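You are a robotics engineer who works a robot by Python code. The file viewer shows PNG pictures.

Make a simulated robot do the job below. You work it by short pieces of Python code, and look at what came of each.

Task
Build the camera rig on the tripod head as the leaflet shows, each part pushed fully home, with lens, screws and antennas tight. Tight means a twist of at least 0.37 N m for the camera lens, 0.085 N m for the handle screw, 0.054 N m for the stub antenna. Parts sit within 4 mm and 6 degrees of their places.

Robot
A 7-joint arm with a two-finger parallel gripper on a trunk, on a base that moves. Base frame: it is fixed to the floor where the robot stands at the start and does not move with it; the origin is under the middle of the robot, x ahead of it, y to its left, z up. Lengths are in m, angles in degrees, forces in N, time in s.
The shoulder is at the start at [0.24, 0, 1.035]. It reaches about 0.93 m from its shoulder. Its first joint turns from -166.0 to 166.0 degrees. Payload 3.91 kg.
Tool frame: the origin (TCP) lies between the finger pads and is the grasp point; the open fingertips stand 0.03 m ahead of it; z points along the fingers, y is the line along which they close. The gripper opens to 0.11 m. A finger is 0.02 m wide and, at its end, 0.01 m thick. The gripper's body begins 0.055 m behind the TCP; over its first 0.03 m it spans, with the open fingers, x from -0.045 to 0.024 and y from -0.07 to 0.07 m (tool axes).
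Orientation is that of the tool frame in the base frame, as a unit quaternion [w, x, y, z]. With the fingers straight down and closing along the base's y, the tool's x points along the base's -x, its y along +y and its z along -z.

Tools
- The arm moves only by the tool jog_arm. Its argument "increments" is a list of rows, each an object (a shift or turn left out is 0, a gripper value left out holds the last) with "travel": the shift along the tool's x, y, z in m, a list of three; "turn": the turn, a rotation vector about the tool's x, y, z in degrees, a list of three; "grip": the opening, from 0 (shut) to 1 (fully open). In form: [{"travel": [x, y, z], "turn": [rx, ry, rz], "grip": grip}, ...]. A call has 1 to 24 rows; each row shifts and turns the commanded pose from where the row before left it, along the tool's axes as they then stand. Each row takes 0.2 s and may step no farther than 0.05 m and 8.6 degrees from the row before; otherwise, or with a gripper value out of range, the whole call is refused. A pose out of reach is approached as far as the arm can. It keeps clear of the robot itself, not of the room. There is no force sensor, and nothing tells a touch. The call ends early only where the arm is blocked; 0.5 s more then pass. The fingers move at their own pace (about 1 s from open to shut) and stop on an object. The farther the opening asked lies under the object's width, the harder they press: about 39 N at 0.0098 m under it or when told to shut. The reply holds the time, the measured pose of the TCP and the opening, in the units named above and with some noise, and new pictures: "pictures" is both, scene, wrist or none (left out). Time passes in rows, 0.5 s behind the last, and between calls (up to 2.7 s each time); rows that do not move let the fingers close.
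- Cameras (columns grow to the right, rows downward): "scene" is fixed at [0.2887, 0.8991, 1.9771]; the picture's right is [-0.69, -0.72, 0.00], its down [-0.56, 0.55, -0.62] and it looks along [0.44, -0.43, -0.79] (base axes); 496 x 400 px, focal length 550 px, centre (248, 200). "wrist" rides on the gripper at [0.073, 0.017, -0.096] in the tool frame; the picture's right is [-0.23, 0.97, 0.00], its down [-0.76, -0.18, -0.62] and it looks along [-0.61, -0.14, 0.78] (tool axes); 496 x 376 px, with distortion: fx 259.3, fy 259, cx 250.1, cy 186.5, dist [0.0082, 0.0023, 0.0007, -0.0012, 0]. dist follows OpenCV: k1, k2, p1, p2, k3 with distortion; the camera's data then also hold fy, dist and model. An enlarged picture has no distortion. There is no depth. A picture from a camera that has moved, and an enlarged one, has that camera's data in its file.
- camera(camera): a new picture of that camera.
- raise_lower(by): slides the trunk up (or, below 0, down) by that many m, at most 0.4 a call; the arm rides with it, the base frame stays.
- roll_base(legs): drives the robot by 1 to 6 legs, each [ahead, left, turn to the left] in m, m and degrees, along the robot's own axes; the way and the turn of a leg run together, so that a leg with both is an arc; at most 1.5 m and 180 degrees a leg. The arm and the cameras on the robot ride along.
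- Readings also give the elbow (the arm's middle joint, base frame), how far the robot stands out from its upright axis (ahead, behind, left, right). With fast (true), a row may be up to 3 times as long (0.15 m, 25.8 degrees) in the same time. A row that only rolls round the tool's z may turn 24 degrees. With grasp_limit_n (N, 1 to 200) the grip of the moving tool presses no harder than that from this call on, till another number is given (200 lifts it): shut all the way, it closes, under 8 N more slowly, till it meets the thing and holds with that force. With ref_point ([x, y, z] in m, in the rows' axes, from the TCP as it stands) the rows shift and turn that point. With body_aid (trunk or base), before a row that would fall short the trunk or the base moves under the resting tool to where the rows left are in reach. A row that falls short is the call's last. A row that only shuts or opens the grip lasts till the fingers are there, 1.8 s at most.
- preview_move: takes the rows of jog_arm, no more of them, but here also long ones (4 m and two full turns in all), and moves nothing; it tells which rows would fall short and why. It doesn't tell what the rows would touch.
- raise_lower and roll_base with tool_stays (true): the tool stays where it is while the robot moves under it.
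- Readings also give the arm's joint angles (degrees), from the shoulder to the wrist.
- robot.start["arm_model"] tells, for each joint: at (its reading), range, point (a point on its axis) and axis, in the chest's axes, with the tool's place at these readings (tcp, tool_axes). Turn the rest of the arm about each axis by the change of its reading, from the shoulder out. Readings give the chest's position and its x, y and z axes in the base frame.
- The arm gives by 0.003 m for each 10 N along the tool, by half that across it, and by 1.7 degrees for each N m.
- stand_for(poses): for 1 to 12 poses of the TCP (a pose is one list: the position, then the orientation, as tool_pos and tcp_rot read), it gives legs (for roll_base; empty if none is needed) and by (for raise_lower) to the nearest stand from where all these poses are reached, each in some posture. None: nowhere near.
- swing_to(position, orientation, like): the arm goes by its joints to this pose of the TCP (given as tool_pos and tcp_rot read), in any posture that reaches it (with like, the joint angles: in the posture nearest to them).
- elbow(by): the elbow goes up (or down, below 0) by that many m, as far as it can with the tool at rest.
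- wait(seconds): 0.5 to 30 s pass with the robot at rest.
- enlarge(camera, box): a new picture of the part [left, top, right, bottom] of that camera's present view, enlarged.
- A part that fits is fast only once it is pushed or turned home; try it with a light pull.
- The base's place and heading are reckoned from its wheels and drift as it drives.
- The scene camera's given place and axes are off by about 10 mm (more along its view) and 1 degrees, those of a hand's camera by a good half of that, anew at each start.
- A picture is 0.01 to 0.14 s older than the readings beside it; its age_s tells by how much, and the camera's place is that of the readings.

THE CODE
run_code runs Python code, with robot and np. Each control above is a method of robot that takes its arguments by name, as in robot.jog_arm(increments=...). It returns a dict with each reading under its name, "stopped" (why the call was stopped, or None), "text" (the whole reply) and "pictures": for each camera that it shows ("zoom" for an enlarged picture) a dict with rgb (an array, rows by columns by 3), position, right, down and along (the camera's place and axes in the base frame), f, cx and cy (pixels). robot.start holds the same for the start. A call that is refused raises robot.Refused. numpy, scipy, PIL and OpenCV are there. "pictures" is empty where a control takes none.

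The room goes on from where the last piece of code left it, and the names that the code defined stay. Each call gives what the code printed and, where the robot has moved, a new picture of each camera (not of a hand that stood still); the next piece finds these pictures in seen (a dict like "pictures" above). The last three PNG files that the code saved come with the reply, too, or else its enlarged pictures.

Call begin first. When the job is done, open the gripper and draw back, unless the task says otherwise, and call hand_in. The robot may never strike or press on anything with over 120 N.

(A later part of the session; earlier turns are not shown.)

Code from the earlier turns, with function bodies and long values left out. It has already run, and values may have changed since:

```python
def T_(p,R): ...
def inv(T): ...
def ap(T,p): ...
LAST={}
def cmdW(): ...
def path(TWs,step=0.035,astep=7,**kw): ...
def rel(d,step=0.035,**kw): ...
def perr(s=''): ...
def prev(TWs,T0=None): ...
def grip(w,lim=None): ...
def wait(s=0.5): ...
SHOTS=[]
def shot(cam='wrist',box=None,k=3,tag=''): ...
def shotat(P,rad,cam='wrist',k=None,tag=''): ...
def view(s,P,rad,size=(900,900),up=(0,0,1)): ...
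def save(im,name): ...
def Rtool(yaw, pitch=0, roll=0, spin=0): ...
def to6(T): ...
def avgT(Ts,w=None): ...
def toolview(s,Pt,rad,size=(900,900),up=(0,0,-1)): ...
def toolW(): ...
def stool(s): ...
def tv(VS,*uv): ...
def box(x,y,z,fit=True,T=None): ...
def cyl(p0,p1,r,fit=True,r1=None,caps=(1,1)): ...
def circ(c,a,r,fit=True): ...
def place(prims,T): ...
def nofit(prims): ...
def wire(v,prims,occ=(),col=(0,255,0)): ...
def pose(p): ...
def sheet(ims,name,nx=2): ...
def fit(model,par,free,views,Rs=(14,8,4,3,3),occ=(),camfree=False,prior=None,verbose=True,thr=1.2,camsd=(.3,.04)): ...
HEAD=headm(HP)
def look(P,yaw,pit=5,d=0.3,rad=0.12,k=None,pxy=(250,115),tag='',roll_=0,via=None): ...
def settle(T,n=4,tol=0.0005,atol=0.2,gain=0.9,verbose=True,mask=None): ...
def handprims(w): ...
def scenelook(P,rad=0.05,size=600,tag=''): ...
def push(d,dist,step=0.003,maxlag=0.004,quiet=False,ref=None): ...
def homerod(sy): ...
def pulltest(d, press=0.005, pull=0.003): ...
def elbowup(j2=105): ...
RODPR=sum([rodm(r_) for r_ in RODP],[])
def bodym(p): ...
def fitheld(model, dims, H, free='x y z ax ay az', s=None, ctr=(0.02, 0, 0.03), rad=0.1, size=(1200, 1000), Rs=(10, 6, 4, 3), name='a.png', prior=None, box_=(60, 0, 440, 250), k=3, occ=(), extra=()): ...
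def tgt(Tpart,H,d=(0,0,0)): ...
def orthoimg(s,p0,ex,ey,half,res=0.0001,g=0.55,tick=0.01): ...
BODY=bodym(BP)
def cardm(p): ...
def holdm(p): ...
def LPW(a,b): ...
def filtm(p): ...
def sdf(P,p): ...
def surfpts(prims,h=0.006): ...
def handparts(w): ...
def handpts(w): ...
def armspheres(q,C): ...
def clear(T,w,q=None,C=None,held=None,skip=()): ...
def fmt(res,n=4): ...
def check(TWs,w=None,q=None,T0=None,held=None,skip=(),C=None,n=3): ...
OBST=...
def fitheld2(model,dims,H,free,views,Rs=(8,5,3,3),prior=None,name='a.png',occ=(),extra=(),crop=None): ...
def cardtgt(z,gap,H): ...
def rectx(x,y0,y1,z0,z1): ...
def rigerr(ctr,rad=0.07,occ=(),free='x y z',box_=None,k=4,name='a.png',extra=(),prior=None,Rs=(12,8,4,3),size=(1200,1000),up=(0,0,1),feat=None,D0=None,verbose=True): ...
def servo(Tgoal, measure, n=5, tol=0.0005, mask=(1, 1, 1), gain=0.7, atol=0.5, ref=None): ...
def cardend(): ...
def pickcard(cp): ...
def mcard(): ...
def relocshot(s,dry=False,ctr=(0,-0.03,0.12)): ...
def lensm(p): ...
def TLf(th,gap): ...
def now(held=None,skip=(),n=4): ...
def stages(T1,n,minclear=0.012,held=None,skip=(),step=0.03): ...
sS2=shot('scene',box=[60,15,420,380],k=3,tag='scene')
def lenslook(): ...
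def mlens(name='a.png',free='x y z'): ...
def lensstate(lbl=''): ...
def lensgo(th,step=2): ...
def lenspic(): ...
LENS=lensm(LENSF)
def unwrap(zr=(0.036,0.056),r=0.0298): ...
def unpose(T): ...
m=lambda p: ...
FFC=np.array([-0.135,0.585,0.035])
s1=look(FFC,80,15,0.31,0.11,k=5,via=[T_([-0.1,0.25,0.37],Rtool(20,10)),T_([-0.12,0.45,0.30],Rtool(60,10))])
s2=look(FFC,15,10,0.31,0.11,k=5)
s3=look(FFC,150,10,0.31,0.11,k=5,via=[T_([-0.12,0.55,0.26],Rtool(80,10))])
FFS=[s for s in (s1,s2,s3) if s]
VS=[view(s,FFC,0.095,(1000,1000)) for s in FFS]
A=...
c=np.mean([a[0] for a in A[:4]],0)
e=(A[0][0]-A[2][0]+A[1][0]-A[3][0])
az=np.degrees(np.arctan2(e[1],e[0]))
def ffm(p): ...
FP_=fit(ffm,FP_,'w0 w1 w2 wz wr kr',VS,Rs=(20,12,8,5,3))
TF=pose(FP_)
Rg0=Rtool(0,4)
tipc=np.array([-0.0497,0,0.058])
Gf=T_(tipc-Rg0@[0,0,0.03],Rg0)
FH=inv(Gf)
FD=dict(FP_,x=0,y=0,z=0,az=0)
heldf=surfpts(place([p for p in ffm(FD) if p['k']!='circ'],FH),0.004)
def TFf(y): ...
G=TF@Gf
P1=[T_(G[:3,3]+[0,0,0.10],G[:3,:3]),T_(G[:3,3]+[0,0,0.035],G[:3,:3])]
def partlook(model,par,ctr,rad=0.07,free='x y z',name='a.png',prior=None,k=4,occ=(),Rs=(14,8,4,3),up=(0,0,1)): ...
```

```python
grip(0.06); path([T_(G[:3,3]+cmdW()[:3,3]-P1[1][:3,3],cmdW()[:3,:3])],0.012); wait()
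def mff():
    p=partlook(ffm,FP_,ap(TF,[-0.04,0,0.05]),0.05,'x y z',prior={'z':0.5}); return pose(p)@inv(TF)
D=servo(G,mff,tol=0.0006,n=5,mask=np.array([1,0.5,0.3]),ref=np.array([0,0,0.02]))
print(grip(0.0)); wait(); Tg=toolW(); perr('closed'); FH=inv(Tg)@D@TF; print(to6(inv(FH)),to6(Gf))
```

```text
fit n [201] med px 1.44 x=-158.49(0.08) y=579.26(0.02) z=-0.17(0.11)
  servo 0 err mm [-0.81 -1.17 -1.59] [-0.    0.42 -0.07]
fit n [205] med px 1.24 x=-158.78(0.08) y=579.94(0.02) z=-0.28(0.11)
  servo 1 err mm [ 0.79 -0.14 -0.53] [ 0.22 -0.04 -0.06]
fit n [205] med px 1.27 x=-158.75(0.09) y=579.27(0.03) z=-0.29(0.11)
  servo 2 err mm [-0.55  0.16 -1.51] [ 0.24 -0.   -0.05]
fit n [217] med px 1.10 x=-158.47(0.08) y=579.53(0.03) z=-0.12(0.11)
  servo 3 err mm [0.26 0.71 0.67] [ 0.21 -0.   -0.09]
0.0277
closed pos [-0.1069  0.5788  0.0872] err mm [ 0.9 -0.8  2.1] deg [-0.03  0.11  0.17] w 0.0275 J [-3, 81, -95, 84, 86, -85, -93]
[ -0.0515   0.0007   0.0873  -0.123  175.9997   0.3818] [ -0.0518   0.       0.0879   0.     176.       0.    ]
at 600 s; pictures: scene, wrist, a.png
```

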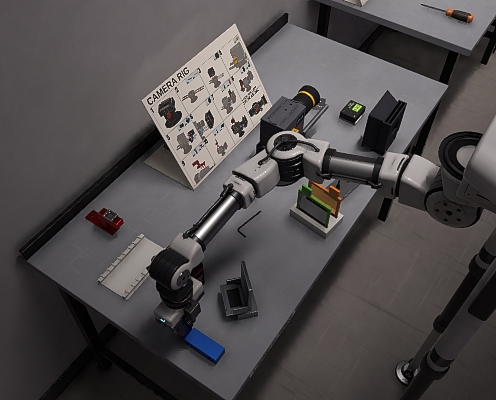

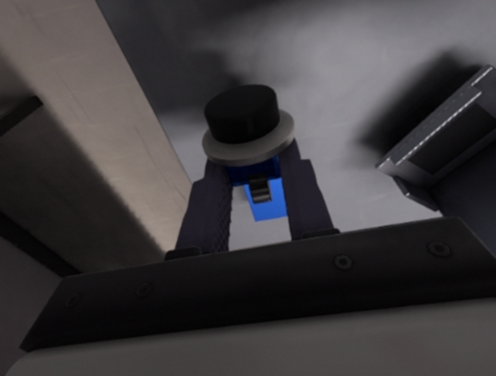

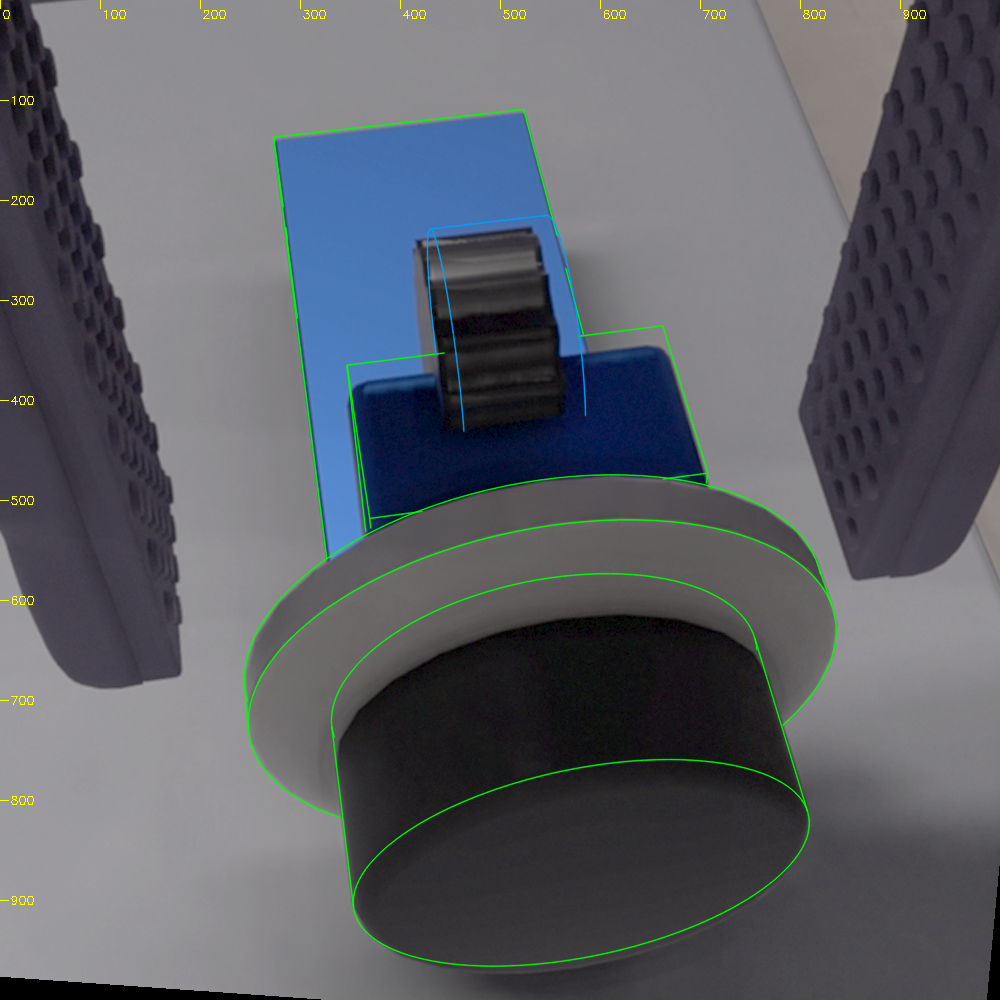

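```python
def ffm2(p):  # only the well-modelled edges are fitted
    pr=ffm(dict(FD,**{k:p[k] for k in ('x','y','z','ax','ay','az')})); pr[1]=dict(pr[1],fit=False); pr[-2]=dict(pr[-2],caps=(0,0)); return pr
def heldviews(ctr,rad,box_,k=5,srad=0.08,ssize=600,up=(0,0,-1)):
    s=shot('wrist',box=list(box_),k=k); return [toolview(s,ctr,rad,(900,900),up)[0],scenelook(ap(toolW(),ctr),srad,ssize)]
V0=heldviews((0,0,0.03),0.05,(185,70,315,235))
H0=fitheld2(ffm2,FD,FH,'x y z',V0[:1],name=None); print(to6(inv(H0)))
vs0=view(V0[1].s,ap(TF,[0,0,0.02]),0.07,(600,600)) 
s=shotat(ap(TF,[-0.01,0,0.03]),0.075,'scene',k=6); vs0=view(s,ap(TF,[-0.01,0,0.03]),0.075,(600,600)); p0=fit(ffm2,dict(FD,**unpose(toolW()@H0)),'x y ay',[vs0],Rs=(8,5,3),occ=place(handprims(0.028),toolW()))
rel([0,0,0.015],0.005); rel([0,0,0.05],0.02); wait(); perr()
V1=heldviews((0,0,0.03),0.05,(185,70,315,235))
H1=fitheld2(ffm2,FD,H0,'x y z ay',V1[:1],name=None,prior={'x':0.5,'z':0.5}); print(to6(inv(H1)))
c=ap(toolW()@H1,[-0.01,0,0.03]); vs1=scenelook(c,0.075,600); p1=fit(ffm2,dict(FD,**unpose(toolW()@H1)),'x y ay',[vs1],Rs=(8,5,3),occ=place(handprims(0.028),toolW())); print(unpose(toolW()@H1))
sheet([V0[0].draw(0.55,wire(V0[0],place(ffm2(FD),stool(V0[0].s)@H0))),V1[0].draw(0.55,wire(V1[0],place(ffm2(FD),toolW()@H0))),vs0.draw(0.55,wire(vs0,ffm2(p0))),vs1.draw(0.55,wire(vs1,ffm2(p1)))],'a.png')
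```

```text
fit n [113] med px 0.75 x=0.24(0.12) y=0.67(0.04) z=-0.33(0.16)
[ -0.0518   0.       0.0877  -0.123  175.9997   0.3818]
fit n [222] med px 0.32 x=-159.16(0.10) y=578.67(0.05) ay=0.05(0.24)
 pos [-0.1061  0.5798  0.1529] err mm [1.7 0.1 2.8] deg [-0.    0.06  0.15] w 0.0275 J [-3, 85, -90, 86, 89, -90, -92]
fit n [120] med px 0.44 x=-0.26(0.13) y=0.06(0.04) z=-0.05(0.13) ay=0.20(0.05)
[ -0.0518  -0.0001   0.0875  -0.1236 175.802    0.3812]
fit n [218] med px 0.37 x=-157.83(0.10) y=579.13(0.05) ay=0.01(0.23)
{'x': np.float64(-0.15753110574358853), 'y': np.float64(0.579775580188748), 'z': np.float64(0.06513338121825982), 'az': np.float64(179.9561679392614), 'ay': np.float64(0.24811241700840192), 'ax': np.float64(-0.022277755609077587)}
at 602 s; pictures: scene, wrist, a.png
```

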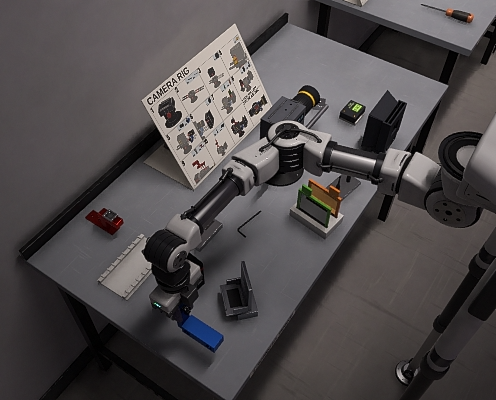

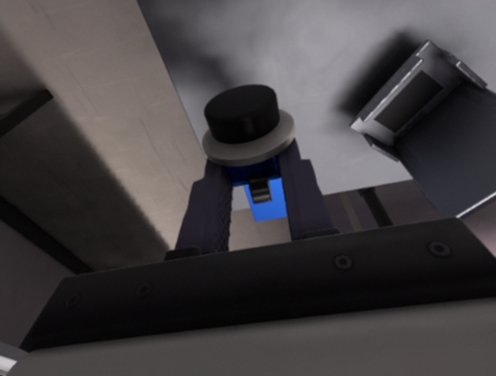

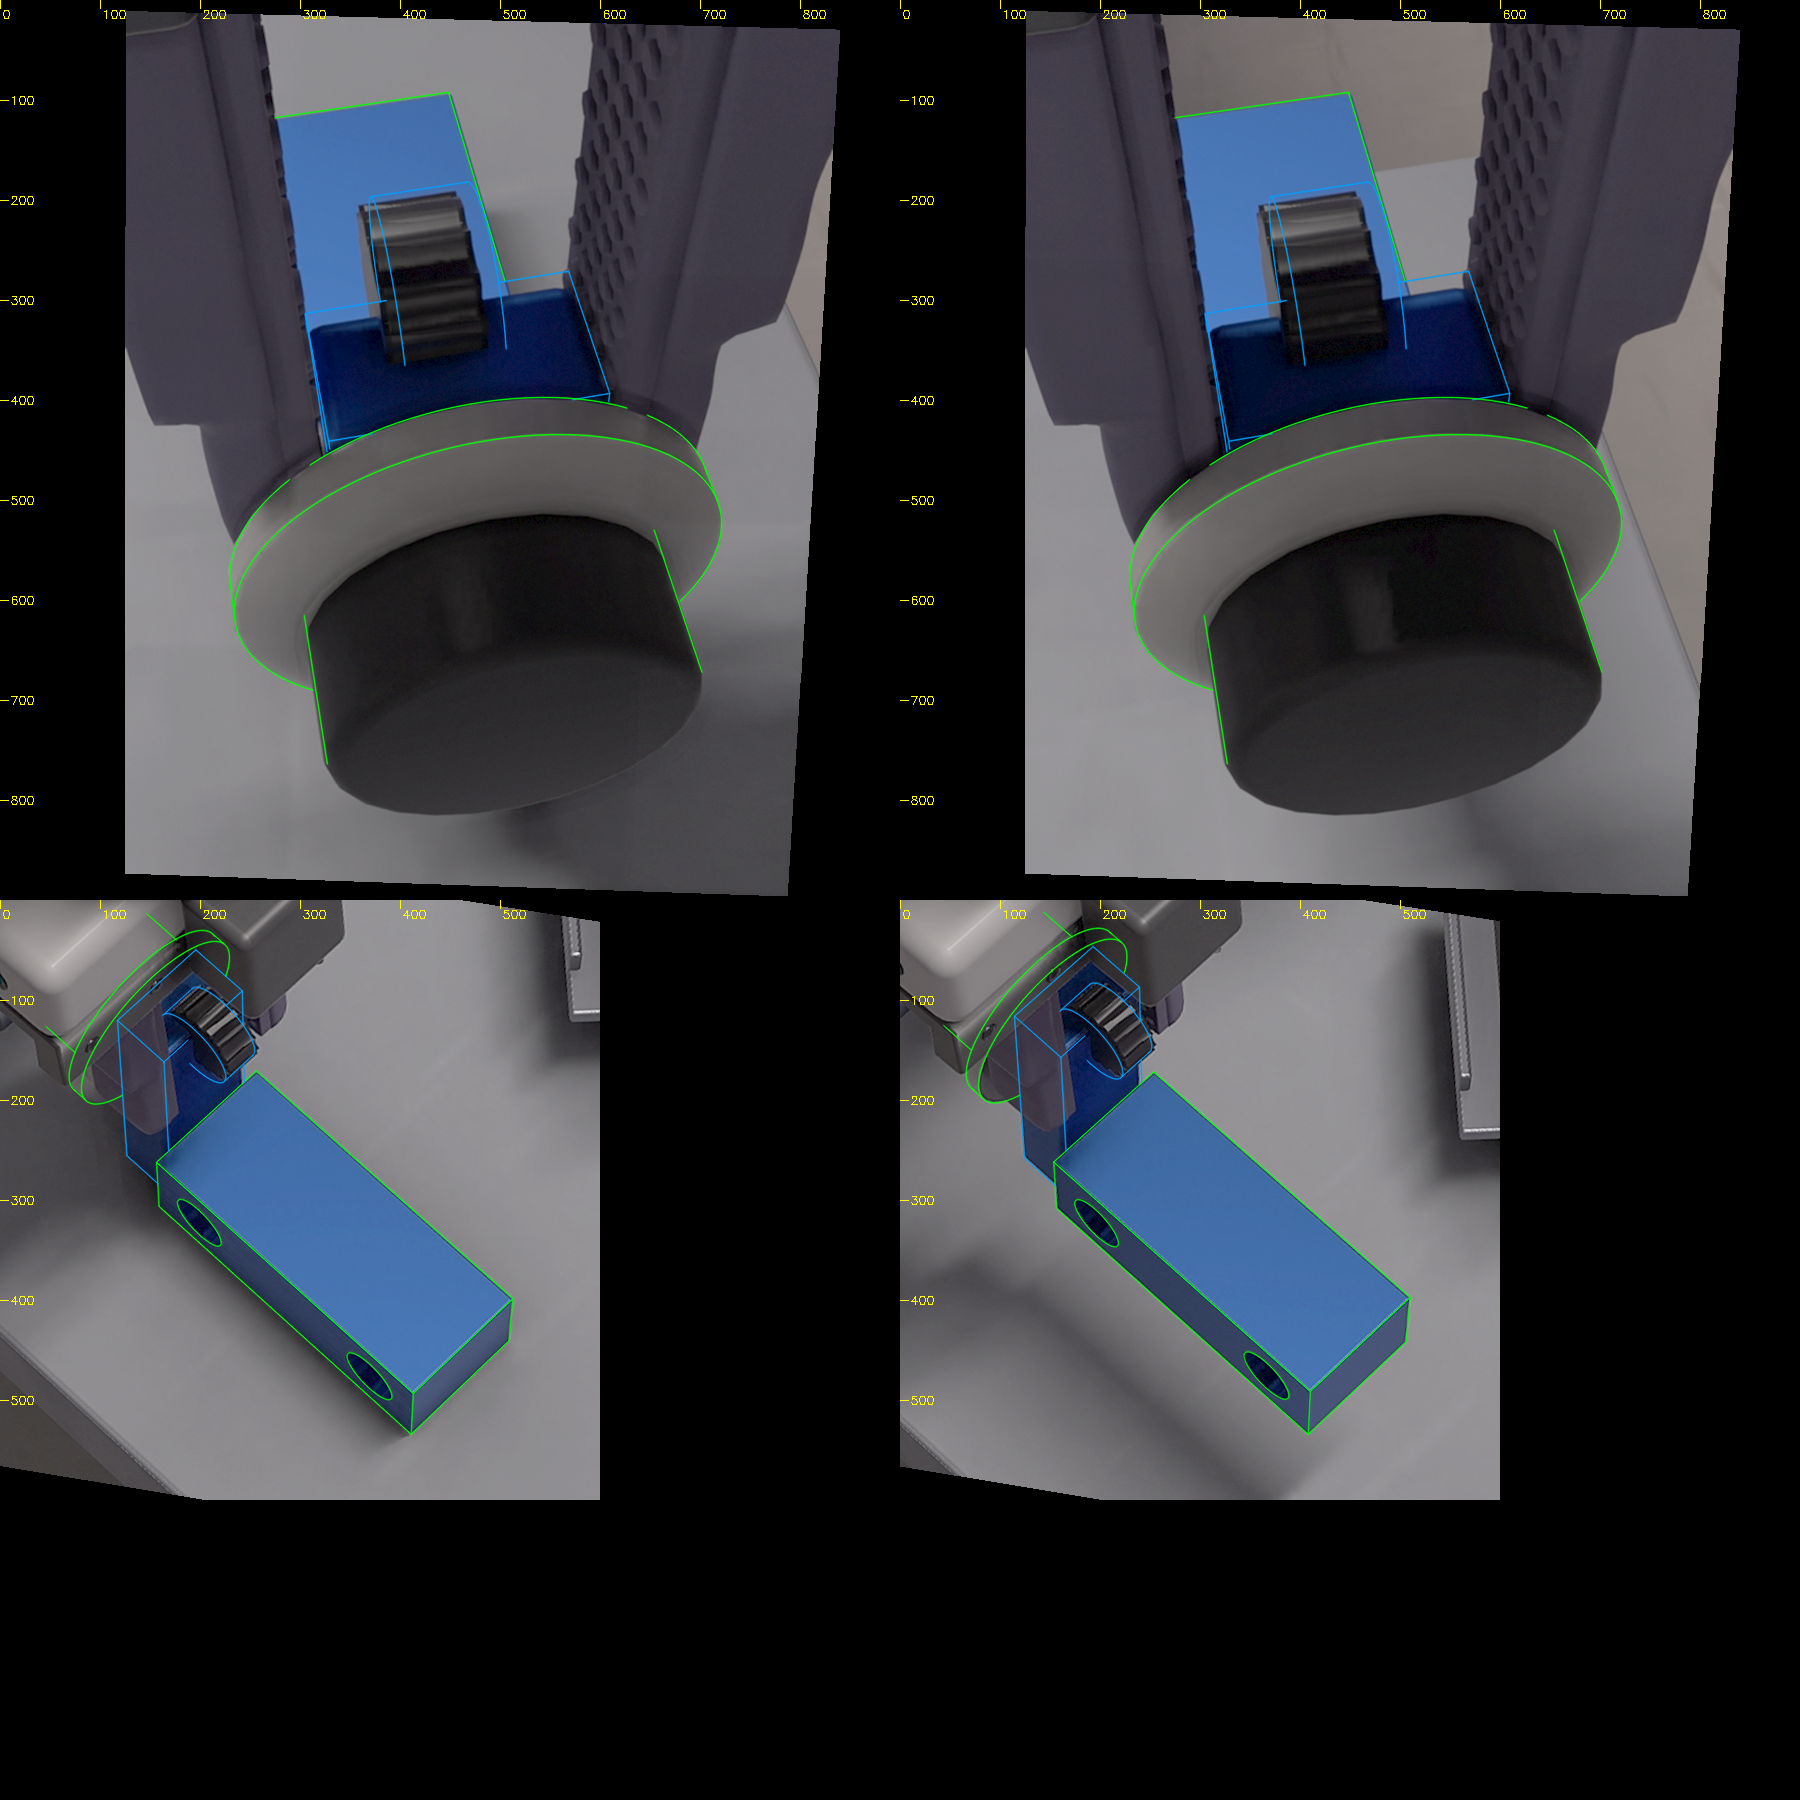

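```python
FH=avgT([H0,H1]); OBST.pop('ff')
heldf=surfpts(place([p for p in ffm(FD) if p['k']!='circ'],FH),0.004); skf=(('held','rods'),)
Tp=TFf(-0.243)@inv(FH)
P1=[T_([-0.10,0.55,0.30],G[:3,:3]),T_([-0.09,0.3,0.36],Rtool(90,4)),T_([-0.09,0.05,0.38],Rtool(30,4)),T_(Tp[:3,3]+[0,-0.015,0.17],Tp[:3,:3]),T_(Tp[:3,3]+[0,-0.015,0.0],Tp[:3,:3]),Tp]
check(P1,0.028,held=heldf); t=prev(P1+[TFf(-0.078)@inv(FH)]); print(t)
path(P1[:4],0.035,6); now(heldf); elbowup(); stages(P1[4],2,0.02,heldf,(),0.02); path([Tp],0.008); wait(); settle(Tp,n=2,tol=0.0007,atol=0.25,gain=0.6)
fp=place(ffm2(FD),toolW()@FH)
s=shot('wrist',box=[150,60,496,250],k=4); v=view(s,[-0.01,-0.20,0.11],0.08,(1200,1000)); save(v.draw(0.55,wire(v,RODPR+LENS+fp)),'a.png')
vs=scenelook([-0.01,-0.22,0.11],0.08,900); save(vs.draw(0.55,wire(vs,RODPR+LENS+fp,BODY)),'b.png')
```

```text
-> [-0.1   0.55  0.3 ] [1, 95, -79, 87, 99, -101, -92] margin 14 | held-plate 42; fingers-plate 50; held-battery 59
  -> [-0.09  0.3   0.36] [42, 101, -70, 113, 109, -100, -15] margin 14 | held-plate 107; arm-body 173; arm-cards 204
  -> [-0.09  0.05  0.38] [76, 101, -67, 113, 109, -102, 12] margin 13 | held-body 71; held-cards 109; arm-matte 233
  -> [-0.052 -0.258  0.344] [81, 98, -77, 71, 95, -101, -8] margin 12 | held-body 51; held-lens 60; held-cards 97
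  -> [-0.052 -0.258  0.174] [83, 85, -86, 77, 85, -89, -7] margin 15 | held-rods 25; held-receiver 41; fingers-rods 43
  -> [-0.052 -0.243  0.174] [84, 85, -86, 80, 85, -89, -4] margin 26 | held-rods 10; fingers-rods 39; held-receiver 41
every row is in reach
   now J [81, 103, -81, 70, 100, -99, -9] held-lens 104; arm-lens 257; arm-matte 261; arm-body 288
J [81.4, 102.7, -81.3, 70.2, 100.4, -98.6, -8.8] elbow [-0.4069 -0.171   0.4678]
   now J [83, 96, -86, 76, 96, -92, -7] held-rods 68; held-matte 76; held-lens 88; arm-lens 178
   now J [84, 90, -91, 77, 91, -85, -6] held-rods 24; held-receiver 40; fingers-rods 42; body-lens 54
settled 2 [-0.72 -0.4   0.03] [ 0.24 -0.02  0.07]
at 617 s; pictures: scene, wrist, a.png, b.png
```

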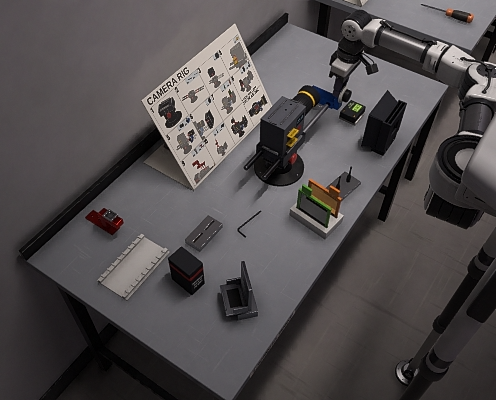

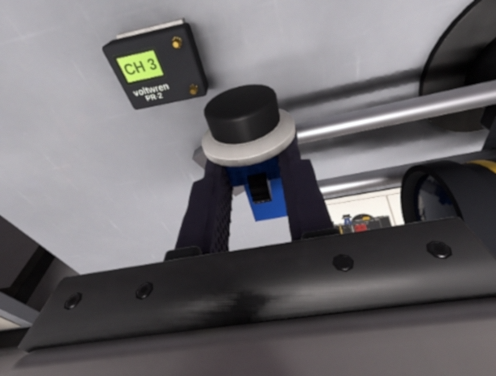

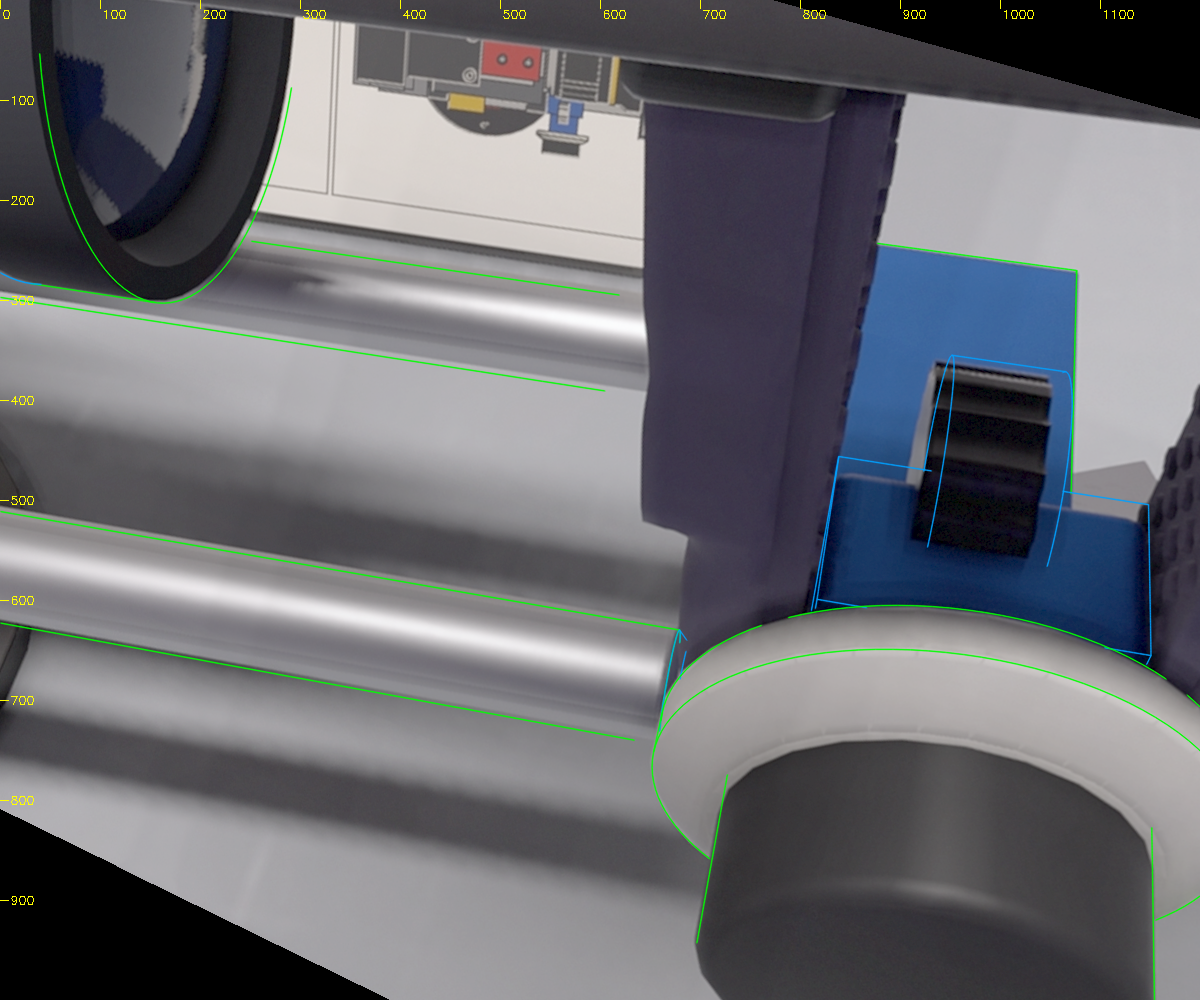

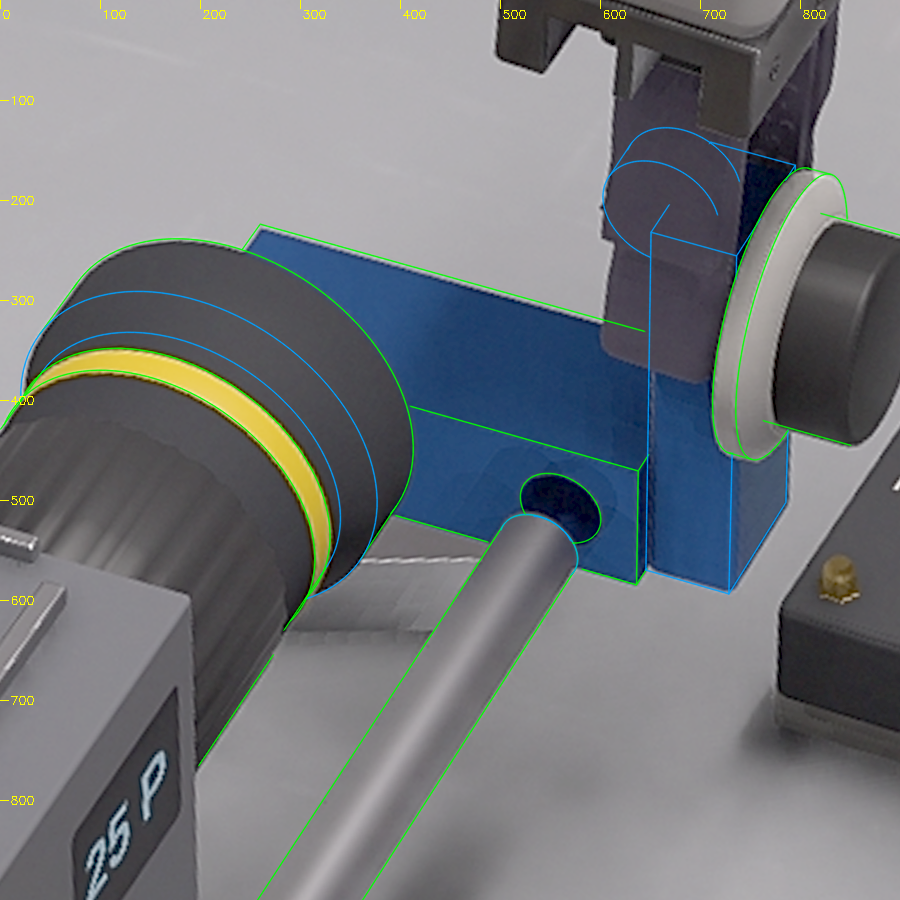

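```python
locs=[x for x in SHOTS if x['tag']=='loc'][-2:]
lensshot=[x for x in SHOTS if x['cam']=='wrist' and x['id']<FFS[0]['id']][-1]
VV=[view(x,[0,-0.12,0.1],0.13,(1100,900)) for x in locs+[lensshot]]
for i,vv in enumerate(VV):
    Dm=pose(fit(lambda p: place(HEAD,pose(p)),dict(x=0,y=0,z=0),'x y z',[vv],Rs=(6,4,3),occ=(BODY if i else [])+(LENS if i==2 else []),prior={'z':0.3}))
    for hx in (-0.03,0.03):
        m=lambda p: place([cyl([p['x0'],-0.06,0.099],[p['x1'],-0.2135,0.099],0.0075,caps=(0,0))],Dm)
        fit(m,dict(x0=hx,x1=hx),'x0 x1',[vv],Rs=(6,4,3),occ=HEAD+(BODY if i else [])+(LENS if i==2 else []))
for hx in (-0.03,0.03):
    m=lambda p: [cyl([p['x0'],-0.06,0.099],[p['x1'],-0.2135,0.099],0.0075,caps=(0,0))]
    fit(m,dict(x0=hx,x1=hx),'x0 x1',[view(s,[0,-0.16,0.1],0.1,(1200,1000))],Rs=(8,6,4,3),occ=LENS+fp)
    v0=view(sS2,[0,-0.14,0.1],0.1,(500,500))
print(unpose(toolW()@FH))
```

```text
fit n [266] med px 0.96 x=0.10(0.13) y=0.05(0.09) z=-0.03(0.24)
fit n [22] med px 0.08 x0=-30.17(0.22) x1=-30.14(0.32)
fit n [27] med px 0.16 x0=30.13(0.24) x1=30.03(0.28)
fit n [116] med px 0.99 x=-0.79(0.17) y=0.33(0.11) z=0.02(0.30)
fit n [28] med px 0.20 x0=-29.72(0.21) x1=-29.69(0.23)
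fit n [23] med px 0.31 x0=30.54(0.38) x1=30.45(0.30)
fit n [165] med px 0.74 x=-0.01(0.17) y=0.50(0.07) z=0.06(0.29)
fit n [28] med px 0.22 x0=-29.86(0.28) x1=-30.09(0.23)
fit n [3] med px 0.36 x0=29.69(10.14) x1=30.26(1.26)
fit n [26] med px 0.74 x0=-29.34(0.23) x1=-29.33(0.19)
fit n [19] med px 0.03 x0=31.27(0.31) x1=31.11(0.30)
{'x': np.float64(0.0006949774198745026), 'y': np.float64(-0.24303341512171112), 'z': np.float64(0.08595488033557805), 'az': np.float64(-0.07482946792848894), 'ay': np.float64(0.01806764221940956), 'ax': np.float64(-0.24229432761116224)}
at 617 s; pictures: none, as the robot has not moved
```

```python
def joint(heldprims,rigprims,wctr,wrad,sctr,srad,box_=None,k=4,free='x y z',prior=None,name='a.png',Rs=(10,6,4,3),up=(0,0,1),socc=()):
    # error d of the tool pose: the scene sees the held part moved by d, the wrist camera sees the rig moved by -d
    T=toolW(); hp=place(heldprims,T)
    s=shotat(np.array(wctr,float),wrad,k=k) if box_ is None else shot('wrist',box=list(box_),k=k)
    vw=view(s,wctr,wrad,(1000,900),up); vs=scenelook(sctr,srad,800); Cc=T_(np.array(sctr,float),np.eye(3))
    hand=place([q for n in handparts(LAST['gripper_width']).values() for q in n],T)
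    def m(p,v):
        d=Cc@pose(p)@inv(Cc)
        if v.s['cam']=='wrist': return place(rigprims,inv(d))+nofit(hp)
        S_=T_([p['sx'],p['sy'],p['sz']],np.eye(3))
        return place(place(hp,d)+rigprims+nofit(hand)+nofit(list(socc)),S_)
    pr={'x':0.8,'y':0.8,'z':0.8,'sx':0.4,'sy':0.4,'sz':0.4,'ax':0.15,'ay':0.15,'az':0.15}; pr.update(prior or {})
    p=fit(m,dict(x=0,y=0,z=0,ax=0,ay=0,az=0,sx=0,sy=0,sz=0),free+' sx sy sz',[vw,vs],Rs=Rs,prior=pr)
    if name: sheet([v.draw(0.55,wire(v,m(p,v))) for v in (vw,vs)],name)
    return inv(Cc@pose(p)@inv(Cc))
def mffin(): return joint(place(ffm2(FD),FH),RODPR+LENS+HEAD+BODY,[-0.01,-0.16,0.11],0.10,[-0.01,-0.21,0.115],0.08,box_=(270,0,496,250),free='x y z ay')
D=servo(TFf(-0.237)@inv(FH),mffin,n=4,tol=0.0005,mask=np.array([1,0.2,1]),atol=0.3,ref=ap(FH,[0,0.018,0.013]))
```

```text
fit n [151, 456] med px 0.93 x=0.10(0.07) y=-0.40(0.07) z=-0.66(0.08) ay=0.20(0.06) sx=-0.00(0.13) sy=0.24(0.27) sz=-0.22(0.25)
  servo 0 err mm [-0.77  6.38  0.82] [ 0.24 -0.22  0.07]
fit n [143, 449] med px 0.88 x=-0.04(0.06) y=-0.29(0.07) z=-0.06(0.08) ay=0.16(0.06) sx=-0.07(0.13) sy=0.28(0.27) sz=-0.20(0.25)
  servo 1 err mm [-0.73  1.31 -0.  ] [-0.08  0.17  0.09]
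fit n [145, 446] med px 0.89 x=0.66(0.06) y=-1.11(0.07) z=0.13(0.08) ay=0.12(0.06) sx=-0.08(0.13) sy=0.26(0.27) sz=-0.21(0.25)
  servo 2 err mm [-0.05  0.07 -0.13] [-0.09  0.15  0.02]
at 620 s; pictures: scene, wrist, a.png
```

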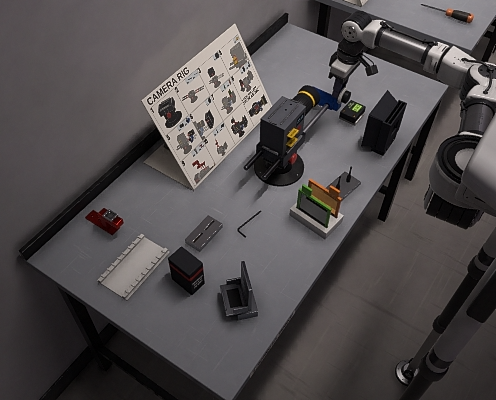

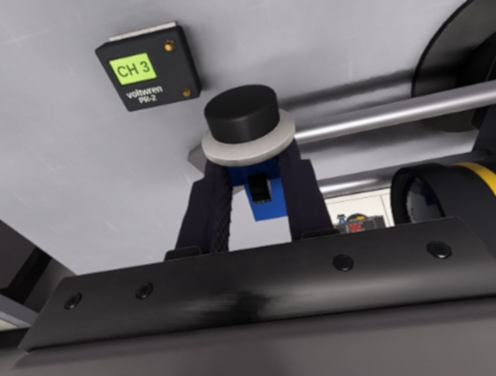

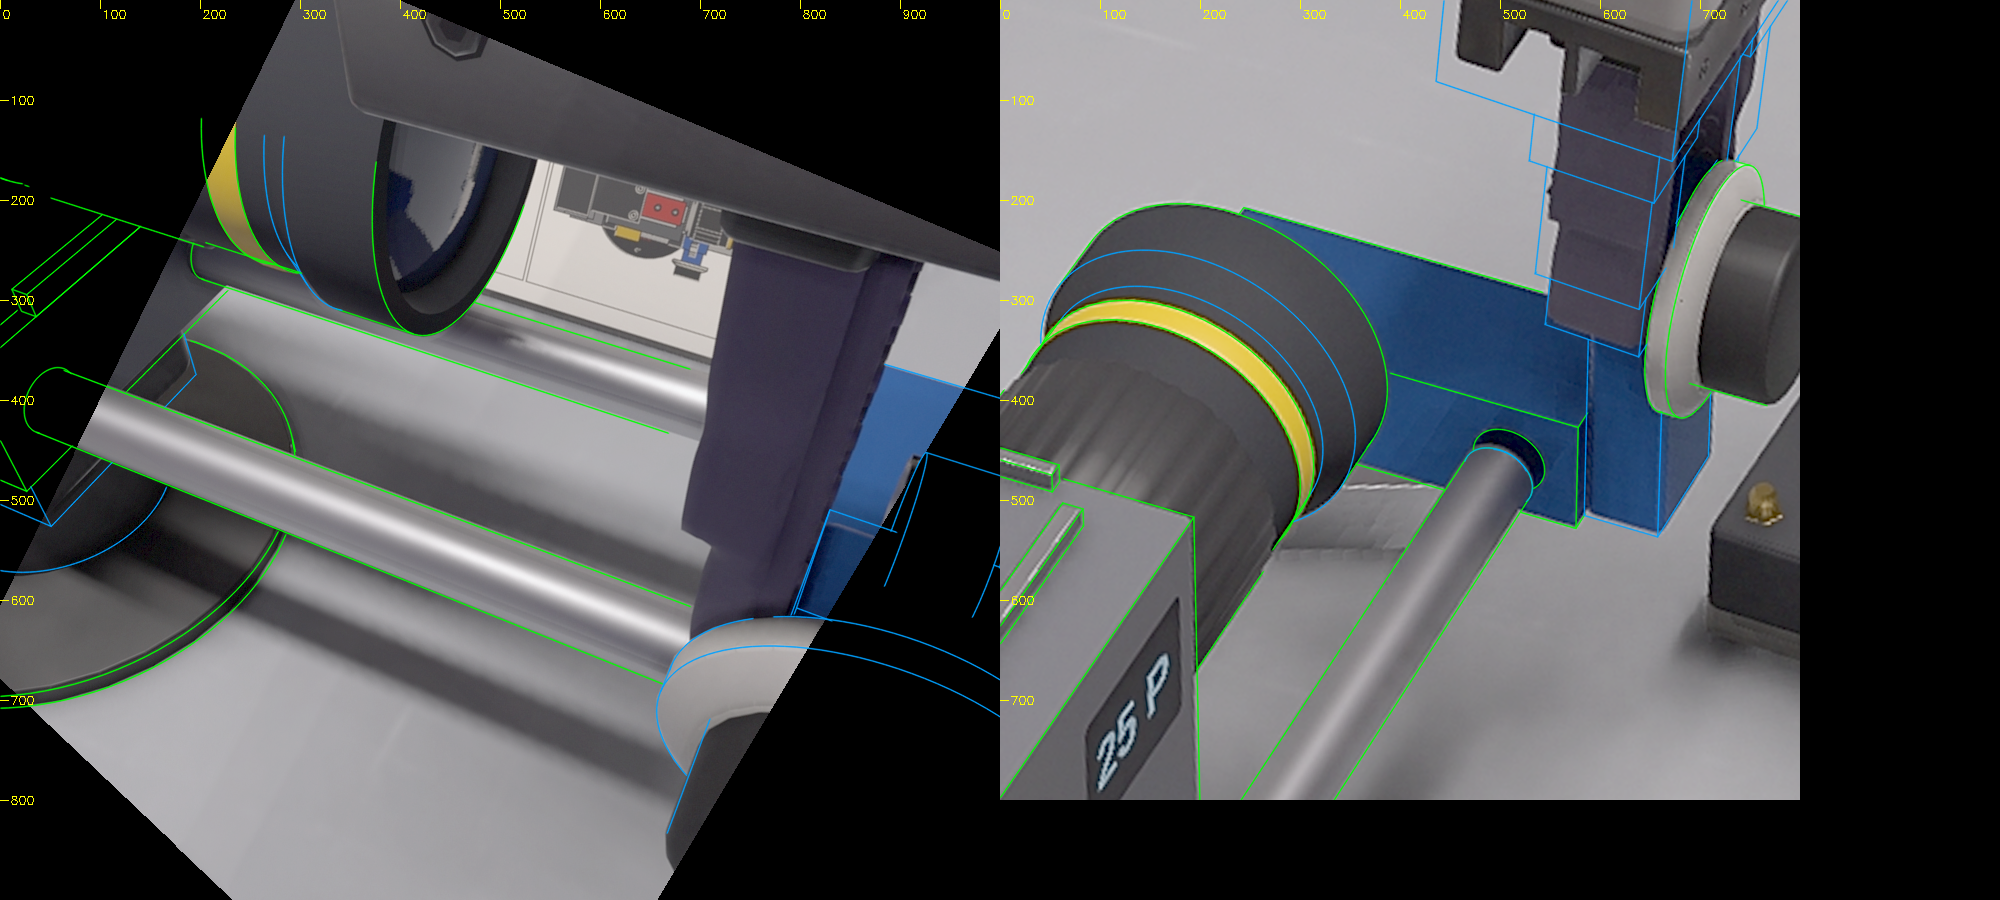

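```python
ok=push([0,1,0],0.016,0.002,0.003)
if ok: ok=push([0,1,0],0.03,0.005,0.003)
print(unpose(toolW()@FH))
```

```text
cmd 2.0 at [ -51.6 -234.6  173.8] err [ 1.7  0.4 -1.1] rot [ 0.16  0.08 -0.31] w 0.0275
  cmd 4.0 at [ -52.5 -233.7  173.8] err [ 0.8 -0.7 -1.1] rot [ 0.2   0.08 -0.27] w 0.0275
  cmd 6.0 at [ -52.1 -231.3  173.5] err [ 1.2 -0.2 -1.4] rot [ 0.12  0.05 -0.31] w 0.0275
  cmd 8.0 at [ -51.9 -229.7  174. ] err [ 1.4 -0.7 -0.9] rot [ 0.02  0.2  -0.38] w 0.0275
  cmd 10.0 at [ -52.2 -228.3  173.2] err [ 1.1 -1.2 -1.7] rot [ 0.12  0.09 -0.36] w 0.0275
  cmd 12.0 at [ -52.2 -226.2  174.1] err [ 1.1 -1.2 -0.8] rot [ 0.13  0.04 -0.33] w 0.0275
  cmd 14.0 at [ -52.6 -223.7  174. ] err [ 0.7 -0.6 -0.8] rot [ 0.12  0.07 -0.32] w 0.0275
  cmd 16.0 at [ -52.8 -221.4  173.3] err [ 0.5 -0.4 -1.6] rot [ 0.08  0.06 -0.31] w 0.0275
  cmd 5.0 at [ -53.3 -215.7  173.9] err [ 0.   0.4 -1. ] rot [ 0.15  0.06 -0.3 ] w 0.0275
  cmd 10.0 at [ -53.6 -212.   173.8] err [-0.3 -1.  -1.1] rot [ 0.12  0.1  -0.33] w 0.0275
  cmd 15.0 at [ -53.7 -206.1  173.8] err [-0.4 -0.1 -1.1] rot [ 0.11 -0.03 -0.3 ] w 0.0275
  cmd 20.0 at [ -53.4 -200.5  173.7] err [-0.1  0.6 -1.1] rot [ 0.11  0.07 -0.34] w 0.0275
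  cmd 25.0 at [ -52.7 -195.1  174.3] err [ 0.6  0.9 -0.6] rot [ 0.12  0.1  -0.29] w 0.0275
  cmd 30.0 at [ -52.6 -191.5  173.5] err [ 0.7 -0.4 -1.3] rot [ 0.09  0.05 -0.31] w 0.0275
{'x': np.float64(-0.0003212246477574468), 'y': np.float64(-0.19152216858855362), 'z': np.float64(0.08623480963500381), 'az': np.float64(-0.07785075272344864), 'ay': np.float64(-0.30909719269254204), 'ax': np.float64(0.006888752823648925)}
at 629 s; pictures: scene, wrist
```

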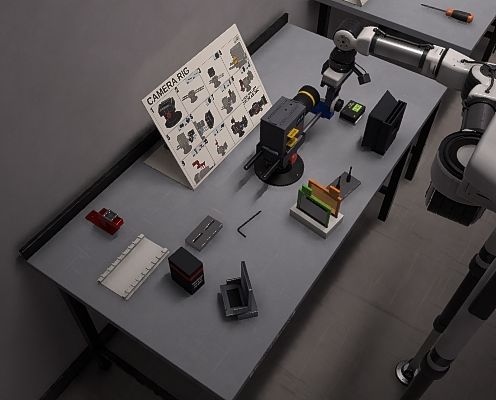

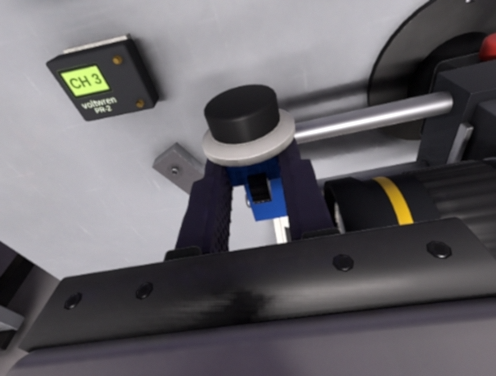

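```python
ok=push([0,1,0],0.09,0.006,0.003)
print(unpose(toolW()@FH)); now(heldf,skf,6)
vs=scenelook([-0.04,-0.08,0.17],0.07,900); hand=place([q for n in handparts(LAST['gripper_width']).values() for q in n],toolW())
save(vs.draw(0.55),'b.png')
s=shot('wrist',box=[250,60,450,250],k=4); v=view(s,[-0.04,-0.065,0.17],0.05,(1000,1000)); save(v.draw(0.55,wire(v,BODY)),'a.png')
```

```text
cmd 6.0 at [ -52.7 -185.1  173.6] err [ 0.6 -0.1 -1.3] rot [ 0.09  0.09 -0.36] w 0.0275
  cmd 12.0 at [ -53.1 -178.2  174.3] err [ 0.2  0.9 -0.6] rot [ 0.04  0.08 -0.33] w 0.0275
  cmd 18.0 at [ -52.9 -171.9  173.8] err [ 0.4  1.2 -1.1] rot [ 0.13  0.05 -0.33] w 0.0275
  cmd 24.0 at [ -52.3 -166.8  174.5] err [ 1.   0.2 -0.4] rot [ 0.14  0.09 -0.32] w 0.0275
  cmd 30.0 at [ -53.4 -160.6  174. ] err [-0.1  0.5 -0.9] rot [ 0.08 -0.05 -0.32] w 0.0275
  cmd 36.0 at [ -52.6 -156.5  175.2] err [ 0.7 -1.4  0.3] rot [-0.03 -0.03 -0.33] w 0.0275
  cmd 42.0 at [ -52.9 -149.8  173.7] err [ 0.5 -0.8 -1.2] rot [ 0.11  0.05 -0.28] w 0.0275
  cmd 48.0 at [ -52.4 -143.   174.9] err [0.9 0.1 0. ] rot [-0.    0.09 -0.28] w 0.0275
  cmd 54.0 at [ -53.5 -137.1  173.6] err [-0.2 -0.1 -1.3] rot [ 0.02 -0.17 -0.31] w 0.0275
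  cmd 60.0 at [ -53.7 -131.6  174.4] err [-0.4 -0.6 -0.5] rot [-0.06 -0.33 -0.32] w 0.0275
  cmd 66.0 at [ -53.8 -124.4  174.4] err [-0.5  0.6 -0.5] rot [-0.11 -0.41 -0.33] w 0.0275
  cmd 72.0 at [ -53.4 -119.6  174.5] err [-0.1 -0.6 -0.4] rot [-0.06 -0.12 -0.27] w 0.0275
  cmd 78.0 at [ -53.2 -112.5  174.7] err [ 0.1  0.6 -0.1] rot [-0.13 -0.22 -0.39] w 0.0275
  cmd 84.0 at [ -53.3 -106.8  174.3] err [ 0.   0.2 -0.6] rot [-0.2  -0.21 -0.42] w 0.0275
  cmd 90.0 at [ -53.1 -100.9  174.1] err [ 0.2  0.1 -0.8] rot [-0.08 -0.24 -0.37] w 0.0275
{'x': np.float64(-0.0003464069671795175), 'y': np.float64(-0.10126775899384223), 'z': np.float64(0.0870844048035459), 'az': np.float64(-0.13541549624744545), 'ay': np.float64(-0.6021370358051991), 'ax': np.float64(-0.1652276734182513)}
   now J [84, 90, -91, 103, 88, -84, 19] held-lens 5; fingers-lens 9; fingers-body 11; body-body 11; held-head 23; held-body 29
at 640 s; pictures: scene, wrist, b.png, a.png
```

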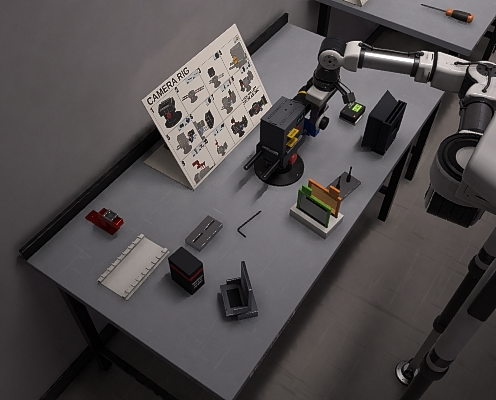

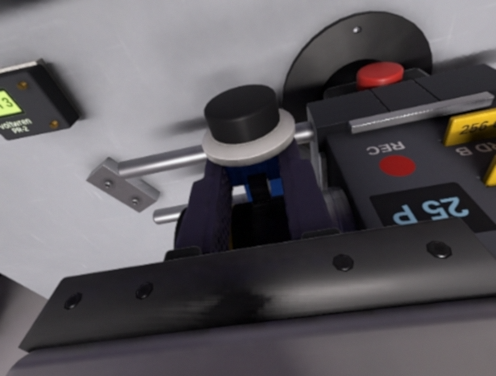

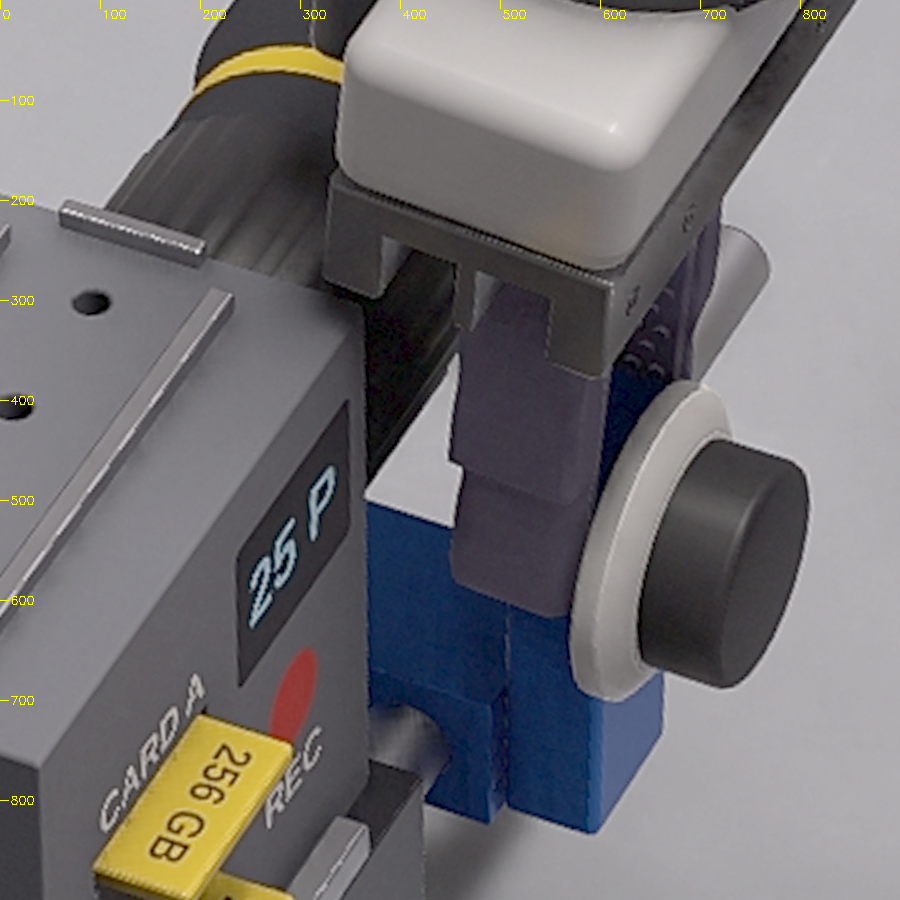

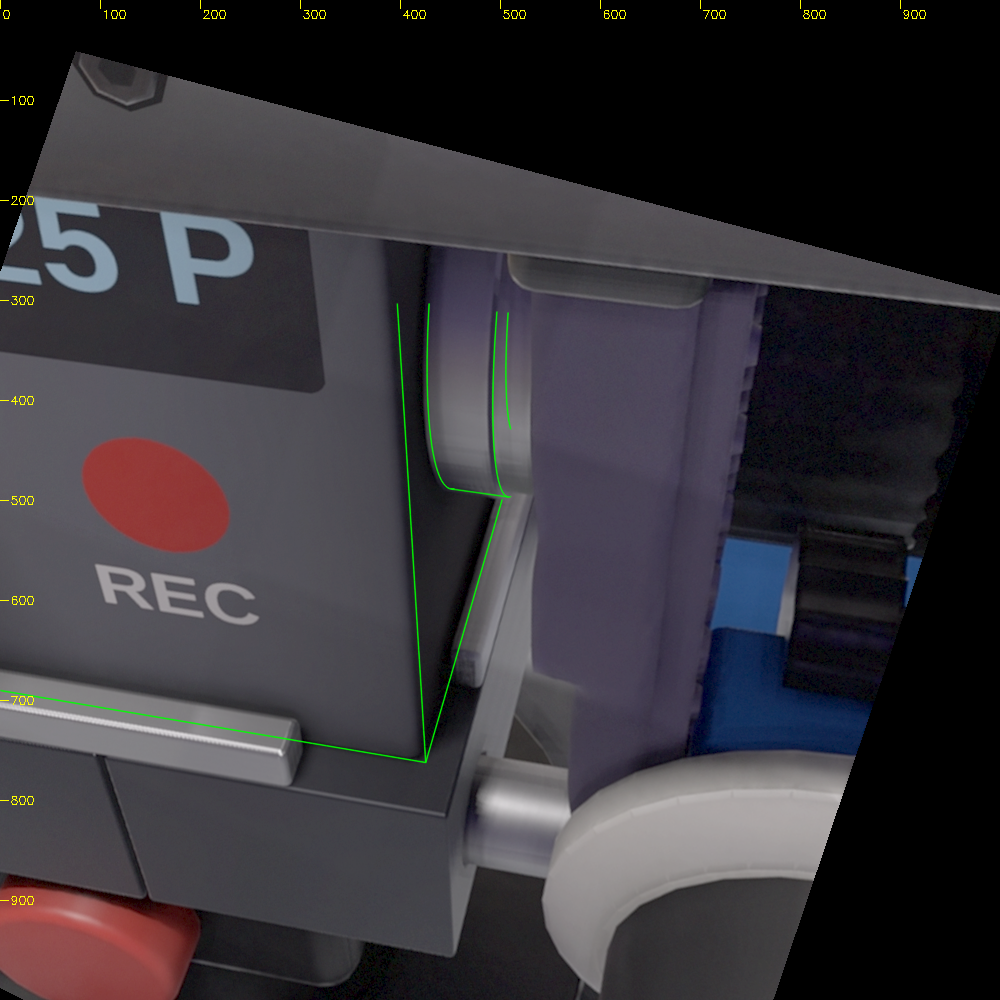

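```python
print(unpose(toolW()@FH)); now(heldf,skf)
ok=push([0,1,0],0.030,0.003,0.004)
print(ok,{k:round(v,4) for k,v in unpose(toolW()@FH).items()}); now(heldf,skf)
```

```text
{'x': np.float64(-0.0003464069671795175), 'y': np.float64(-0.10126775899384223), 'z': np.float64(0.0870844048035459), 'az': np.float64(-0.13541549624744545), 'ay': np.float64(-0.6021370358051991), 'ax': np.float64(-0.1652276734182513)}
   now J [84, 90, -91, 103, 88, -84, 19] held-lens 5; fingers-lens 9; fingers-body 11; body-body 11
  cmd 3.0 at [-53.2 -98.1 174.2] err [ 0.1  0.  -0.7] rot [ 0.   -0.19 -0.31] w 0.0275
  cmd 6.0 at [-53.1 -95.4 174.4] err [ 0.2 -0.3 -0.5] rot [-0.05 -0.1  -0.4 ] w 0.0275
  cmd 9.0 at [-53.6 -92.5 174.4] err [-0.3 -0.4 -0.5] rot [-0.06 -0.12 -0.27] w 0.0275
  cmd 12.0 at [-53.1 -89.9 174.3] err [ 0.2 -0.9 -0.6] rot [-0.05 -0.05 -0.37] w 0.0275
  cmd 15.0 at [-53.  -85.3 174.2] err [ 0.3  0.7 -0.7] rot [ 0.05 -0.05 -0.32] w 0.0275
  cmd 18.0 at [-52.7 -83.6 174.2] err [ 0.6 -0.5 -0.7] rot [ 0.05 -0.21 -0.41] w 0.0275
  cmd 21.0 at [-52.9 -80.4 174. ] err [ 0.4 -0.3 -0.9] rot [-0.02 -0.23 -0.34] w 0.0275
  cmd 24.0 at [-52.8 -77.4 174.1] err [ 0.5 -0.4 -0.8] rot [-0.07 -0.31 -0.32] w 0.0275
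  cmd 27.0 at [-52.9 -77.5 174.5] err [ 0.4 -3.4 -0.4] rot [-0.39 -0.42 -0.36] w 0.0275
  cmd 30.0 at [-53.5 -76.1 174.8] err [-0.1 -5.  -0.1] rot [-0.74 -0.41 -0.35] w 0.0275
  resistance, lag 5.1
False {'x': np.float64(-0.0005), 'y': np.float64(-0.0774), 'z': np.float64(0.0879), 'az': np.float64(-0.1027), 'ay': np.float64(-0.7678), 'ax': np.float64(-0.816)}
   now J [83, 90, -91, 106, 87, -85, 23] held-head -1; fingers-body 3; held-lens 5; held-body 6
at 644 s; pictures: scene, wrist
```

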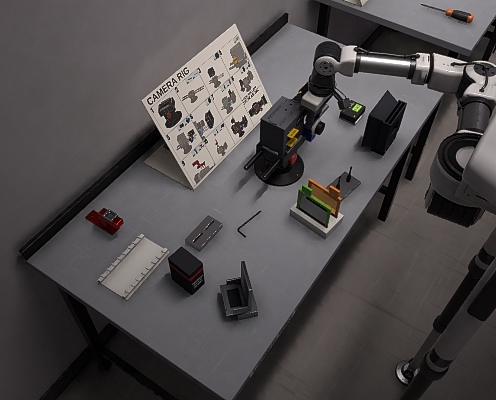

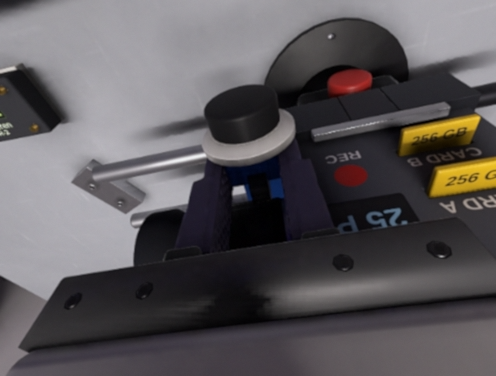

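```python
print(pulltest([0,1,0],0.006,0.003)); perr(); print({k:round(v,4) for k,v in unpose(toolW()@FH).items()})
```

```text
pulltest: pressed -0.0 pulled -1.7 pressed -0.2 rest -1.6
False
 pos [-0.0537 -0.0777  0.1745] err mm [-0.4 -1.6 -0.3] deg [-0.07 -0.2  -0.31] w 0.0275 J [83, 89, -91, 106, 87, -85, 23]
{'x': np.float64(-0.001), 'y': np.float64(-0.0779), 'z': np.float64(0.0875), 'az': np.float64(-0.0692), 'ay': np.float64(-0.5603), 'ax': np.float64(-0.1487)}
at 647 s; pictures: scene, wrist
```

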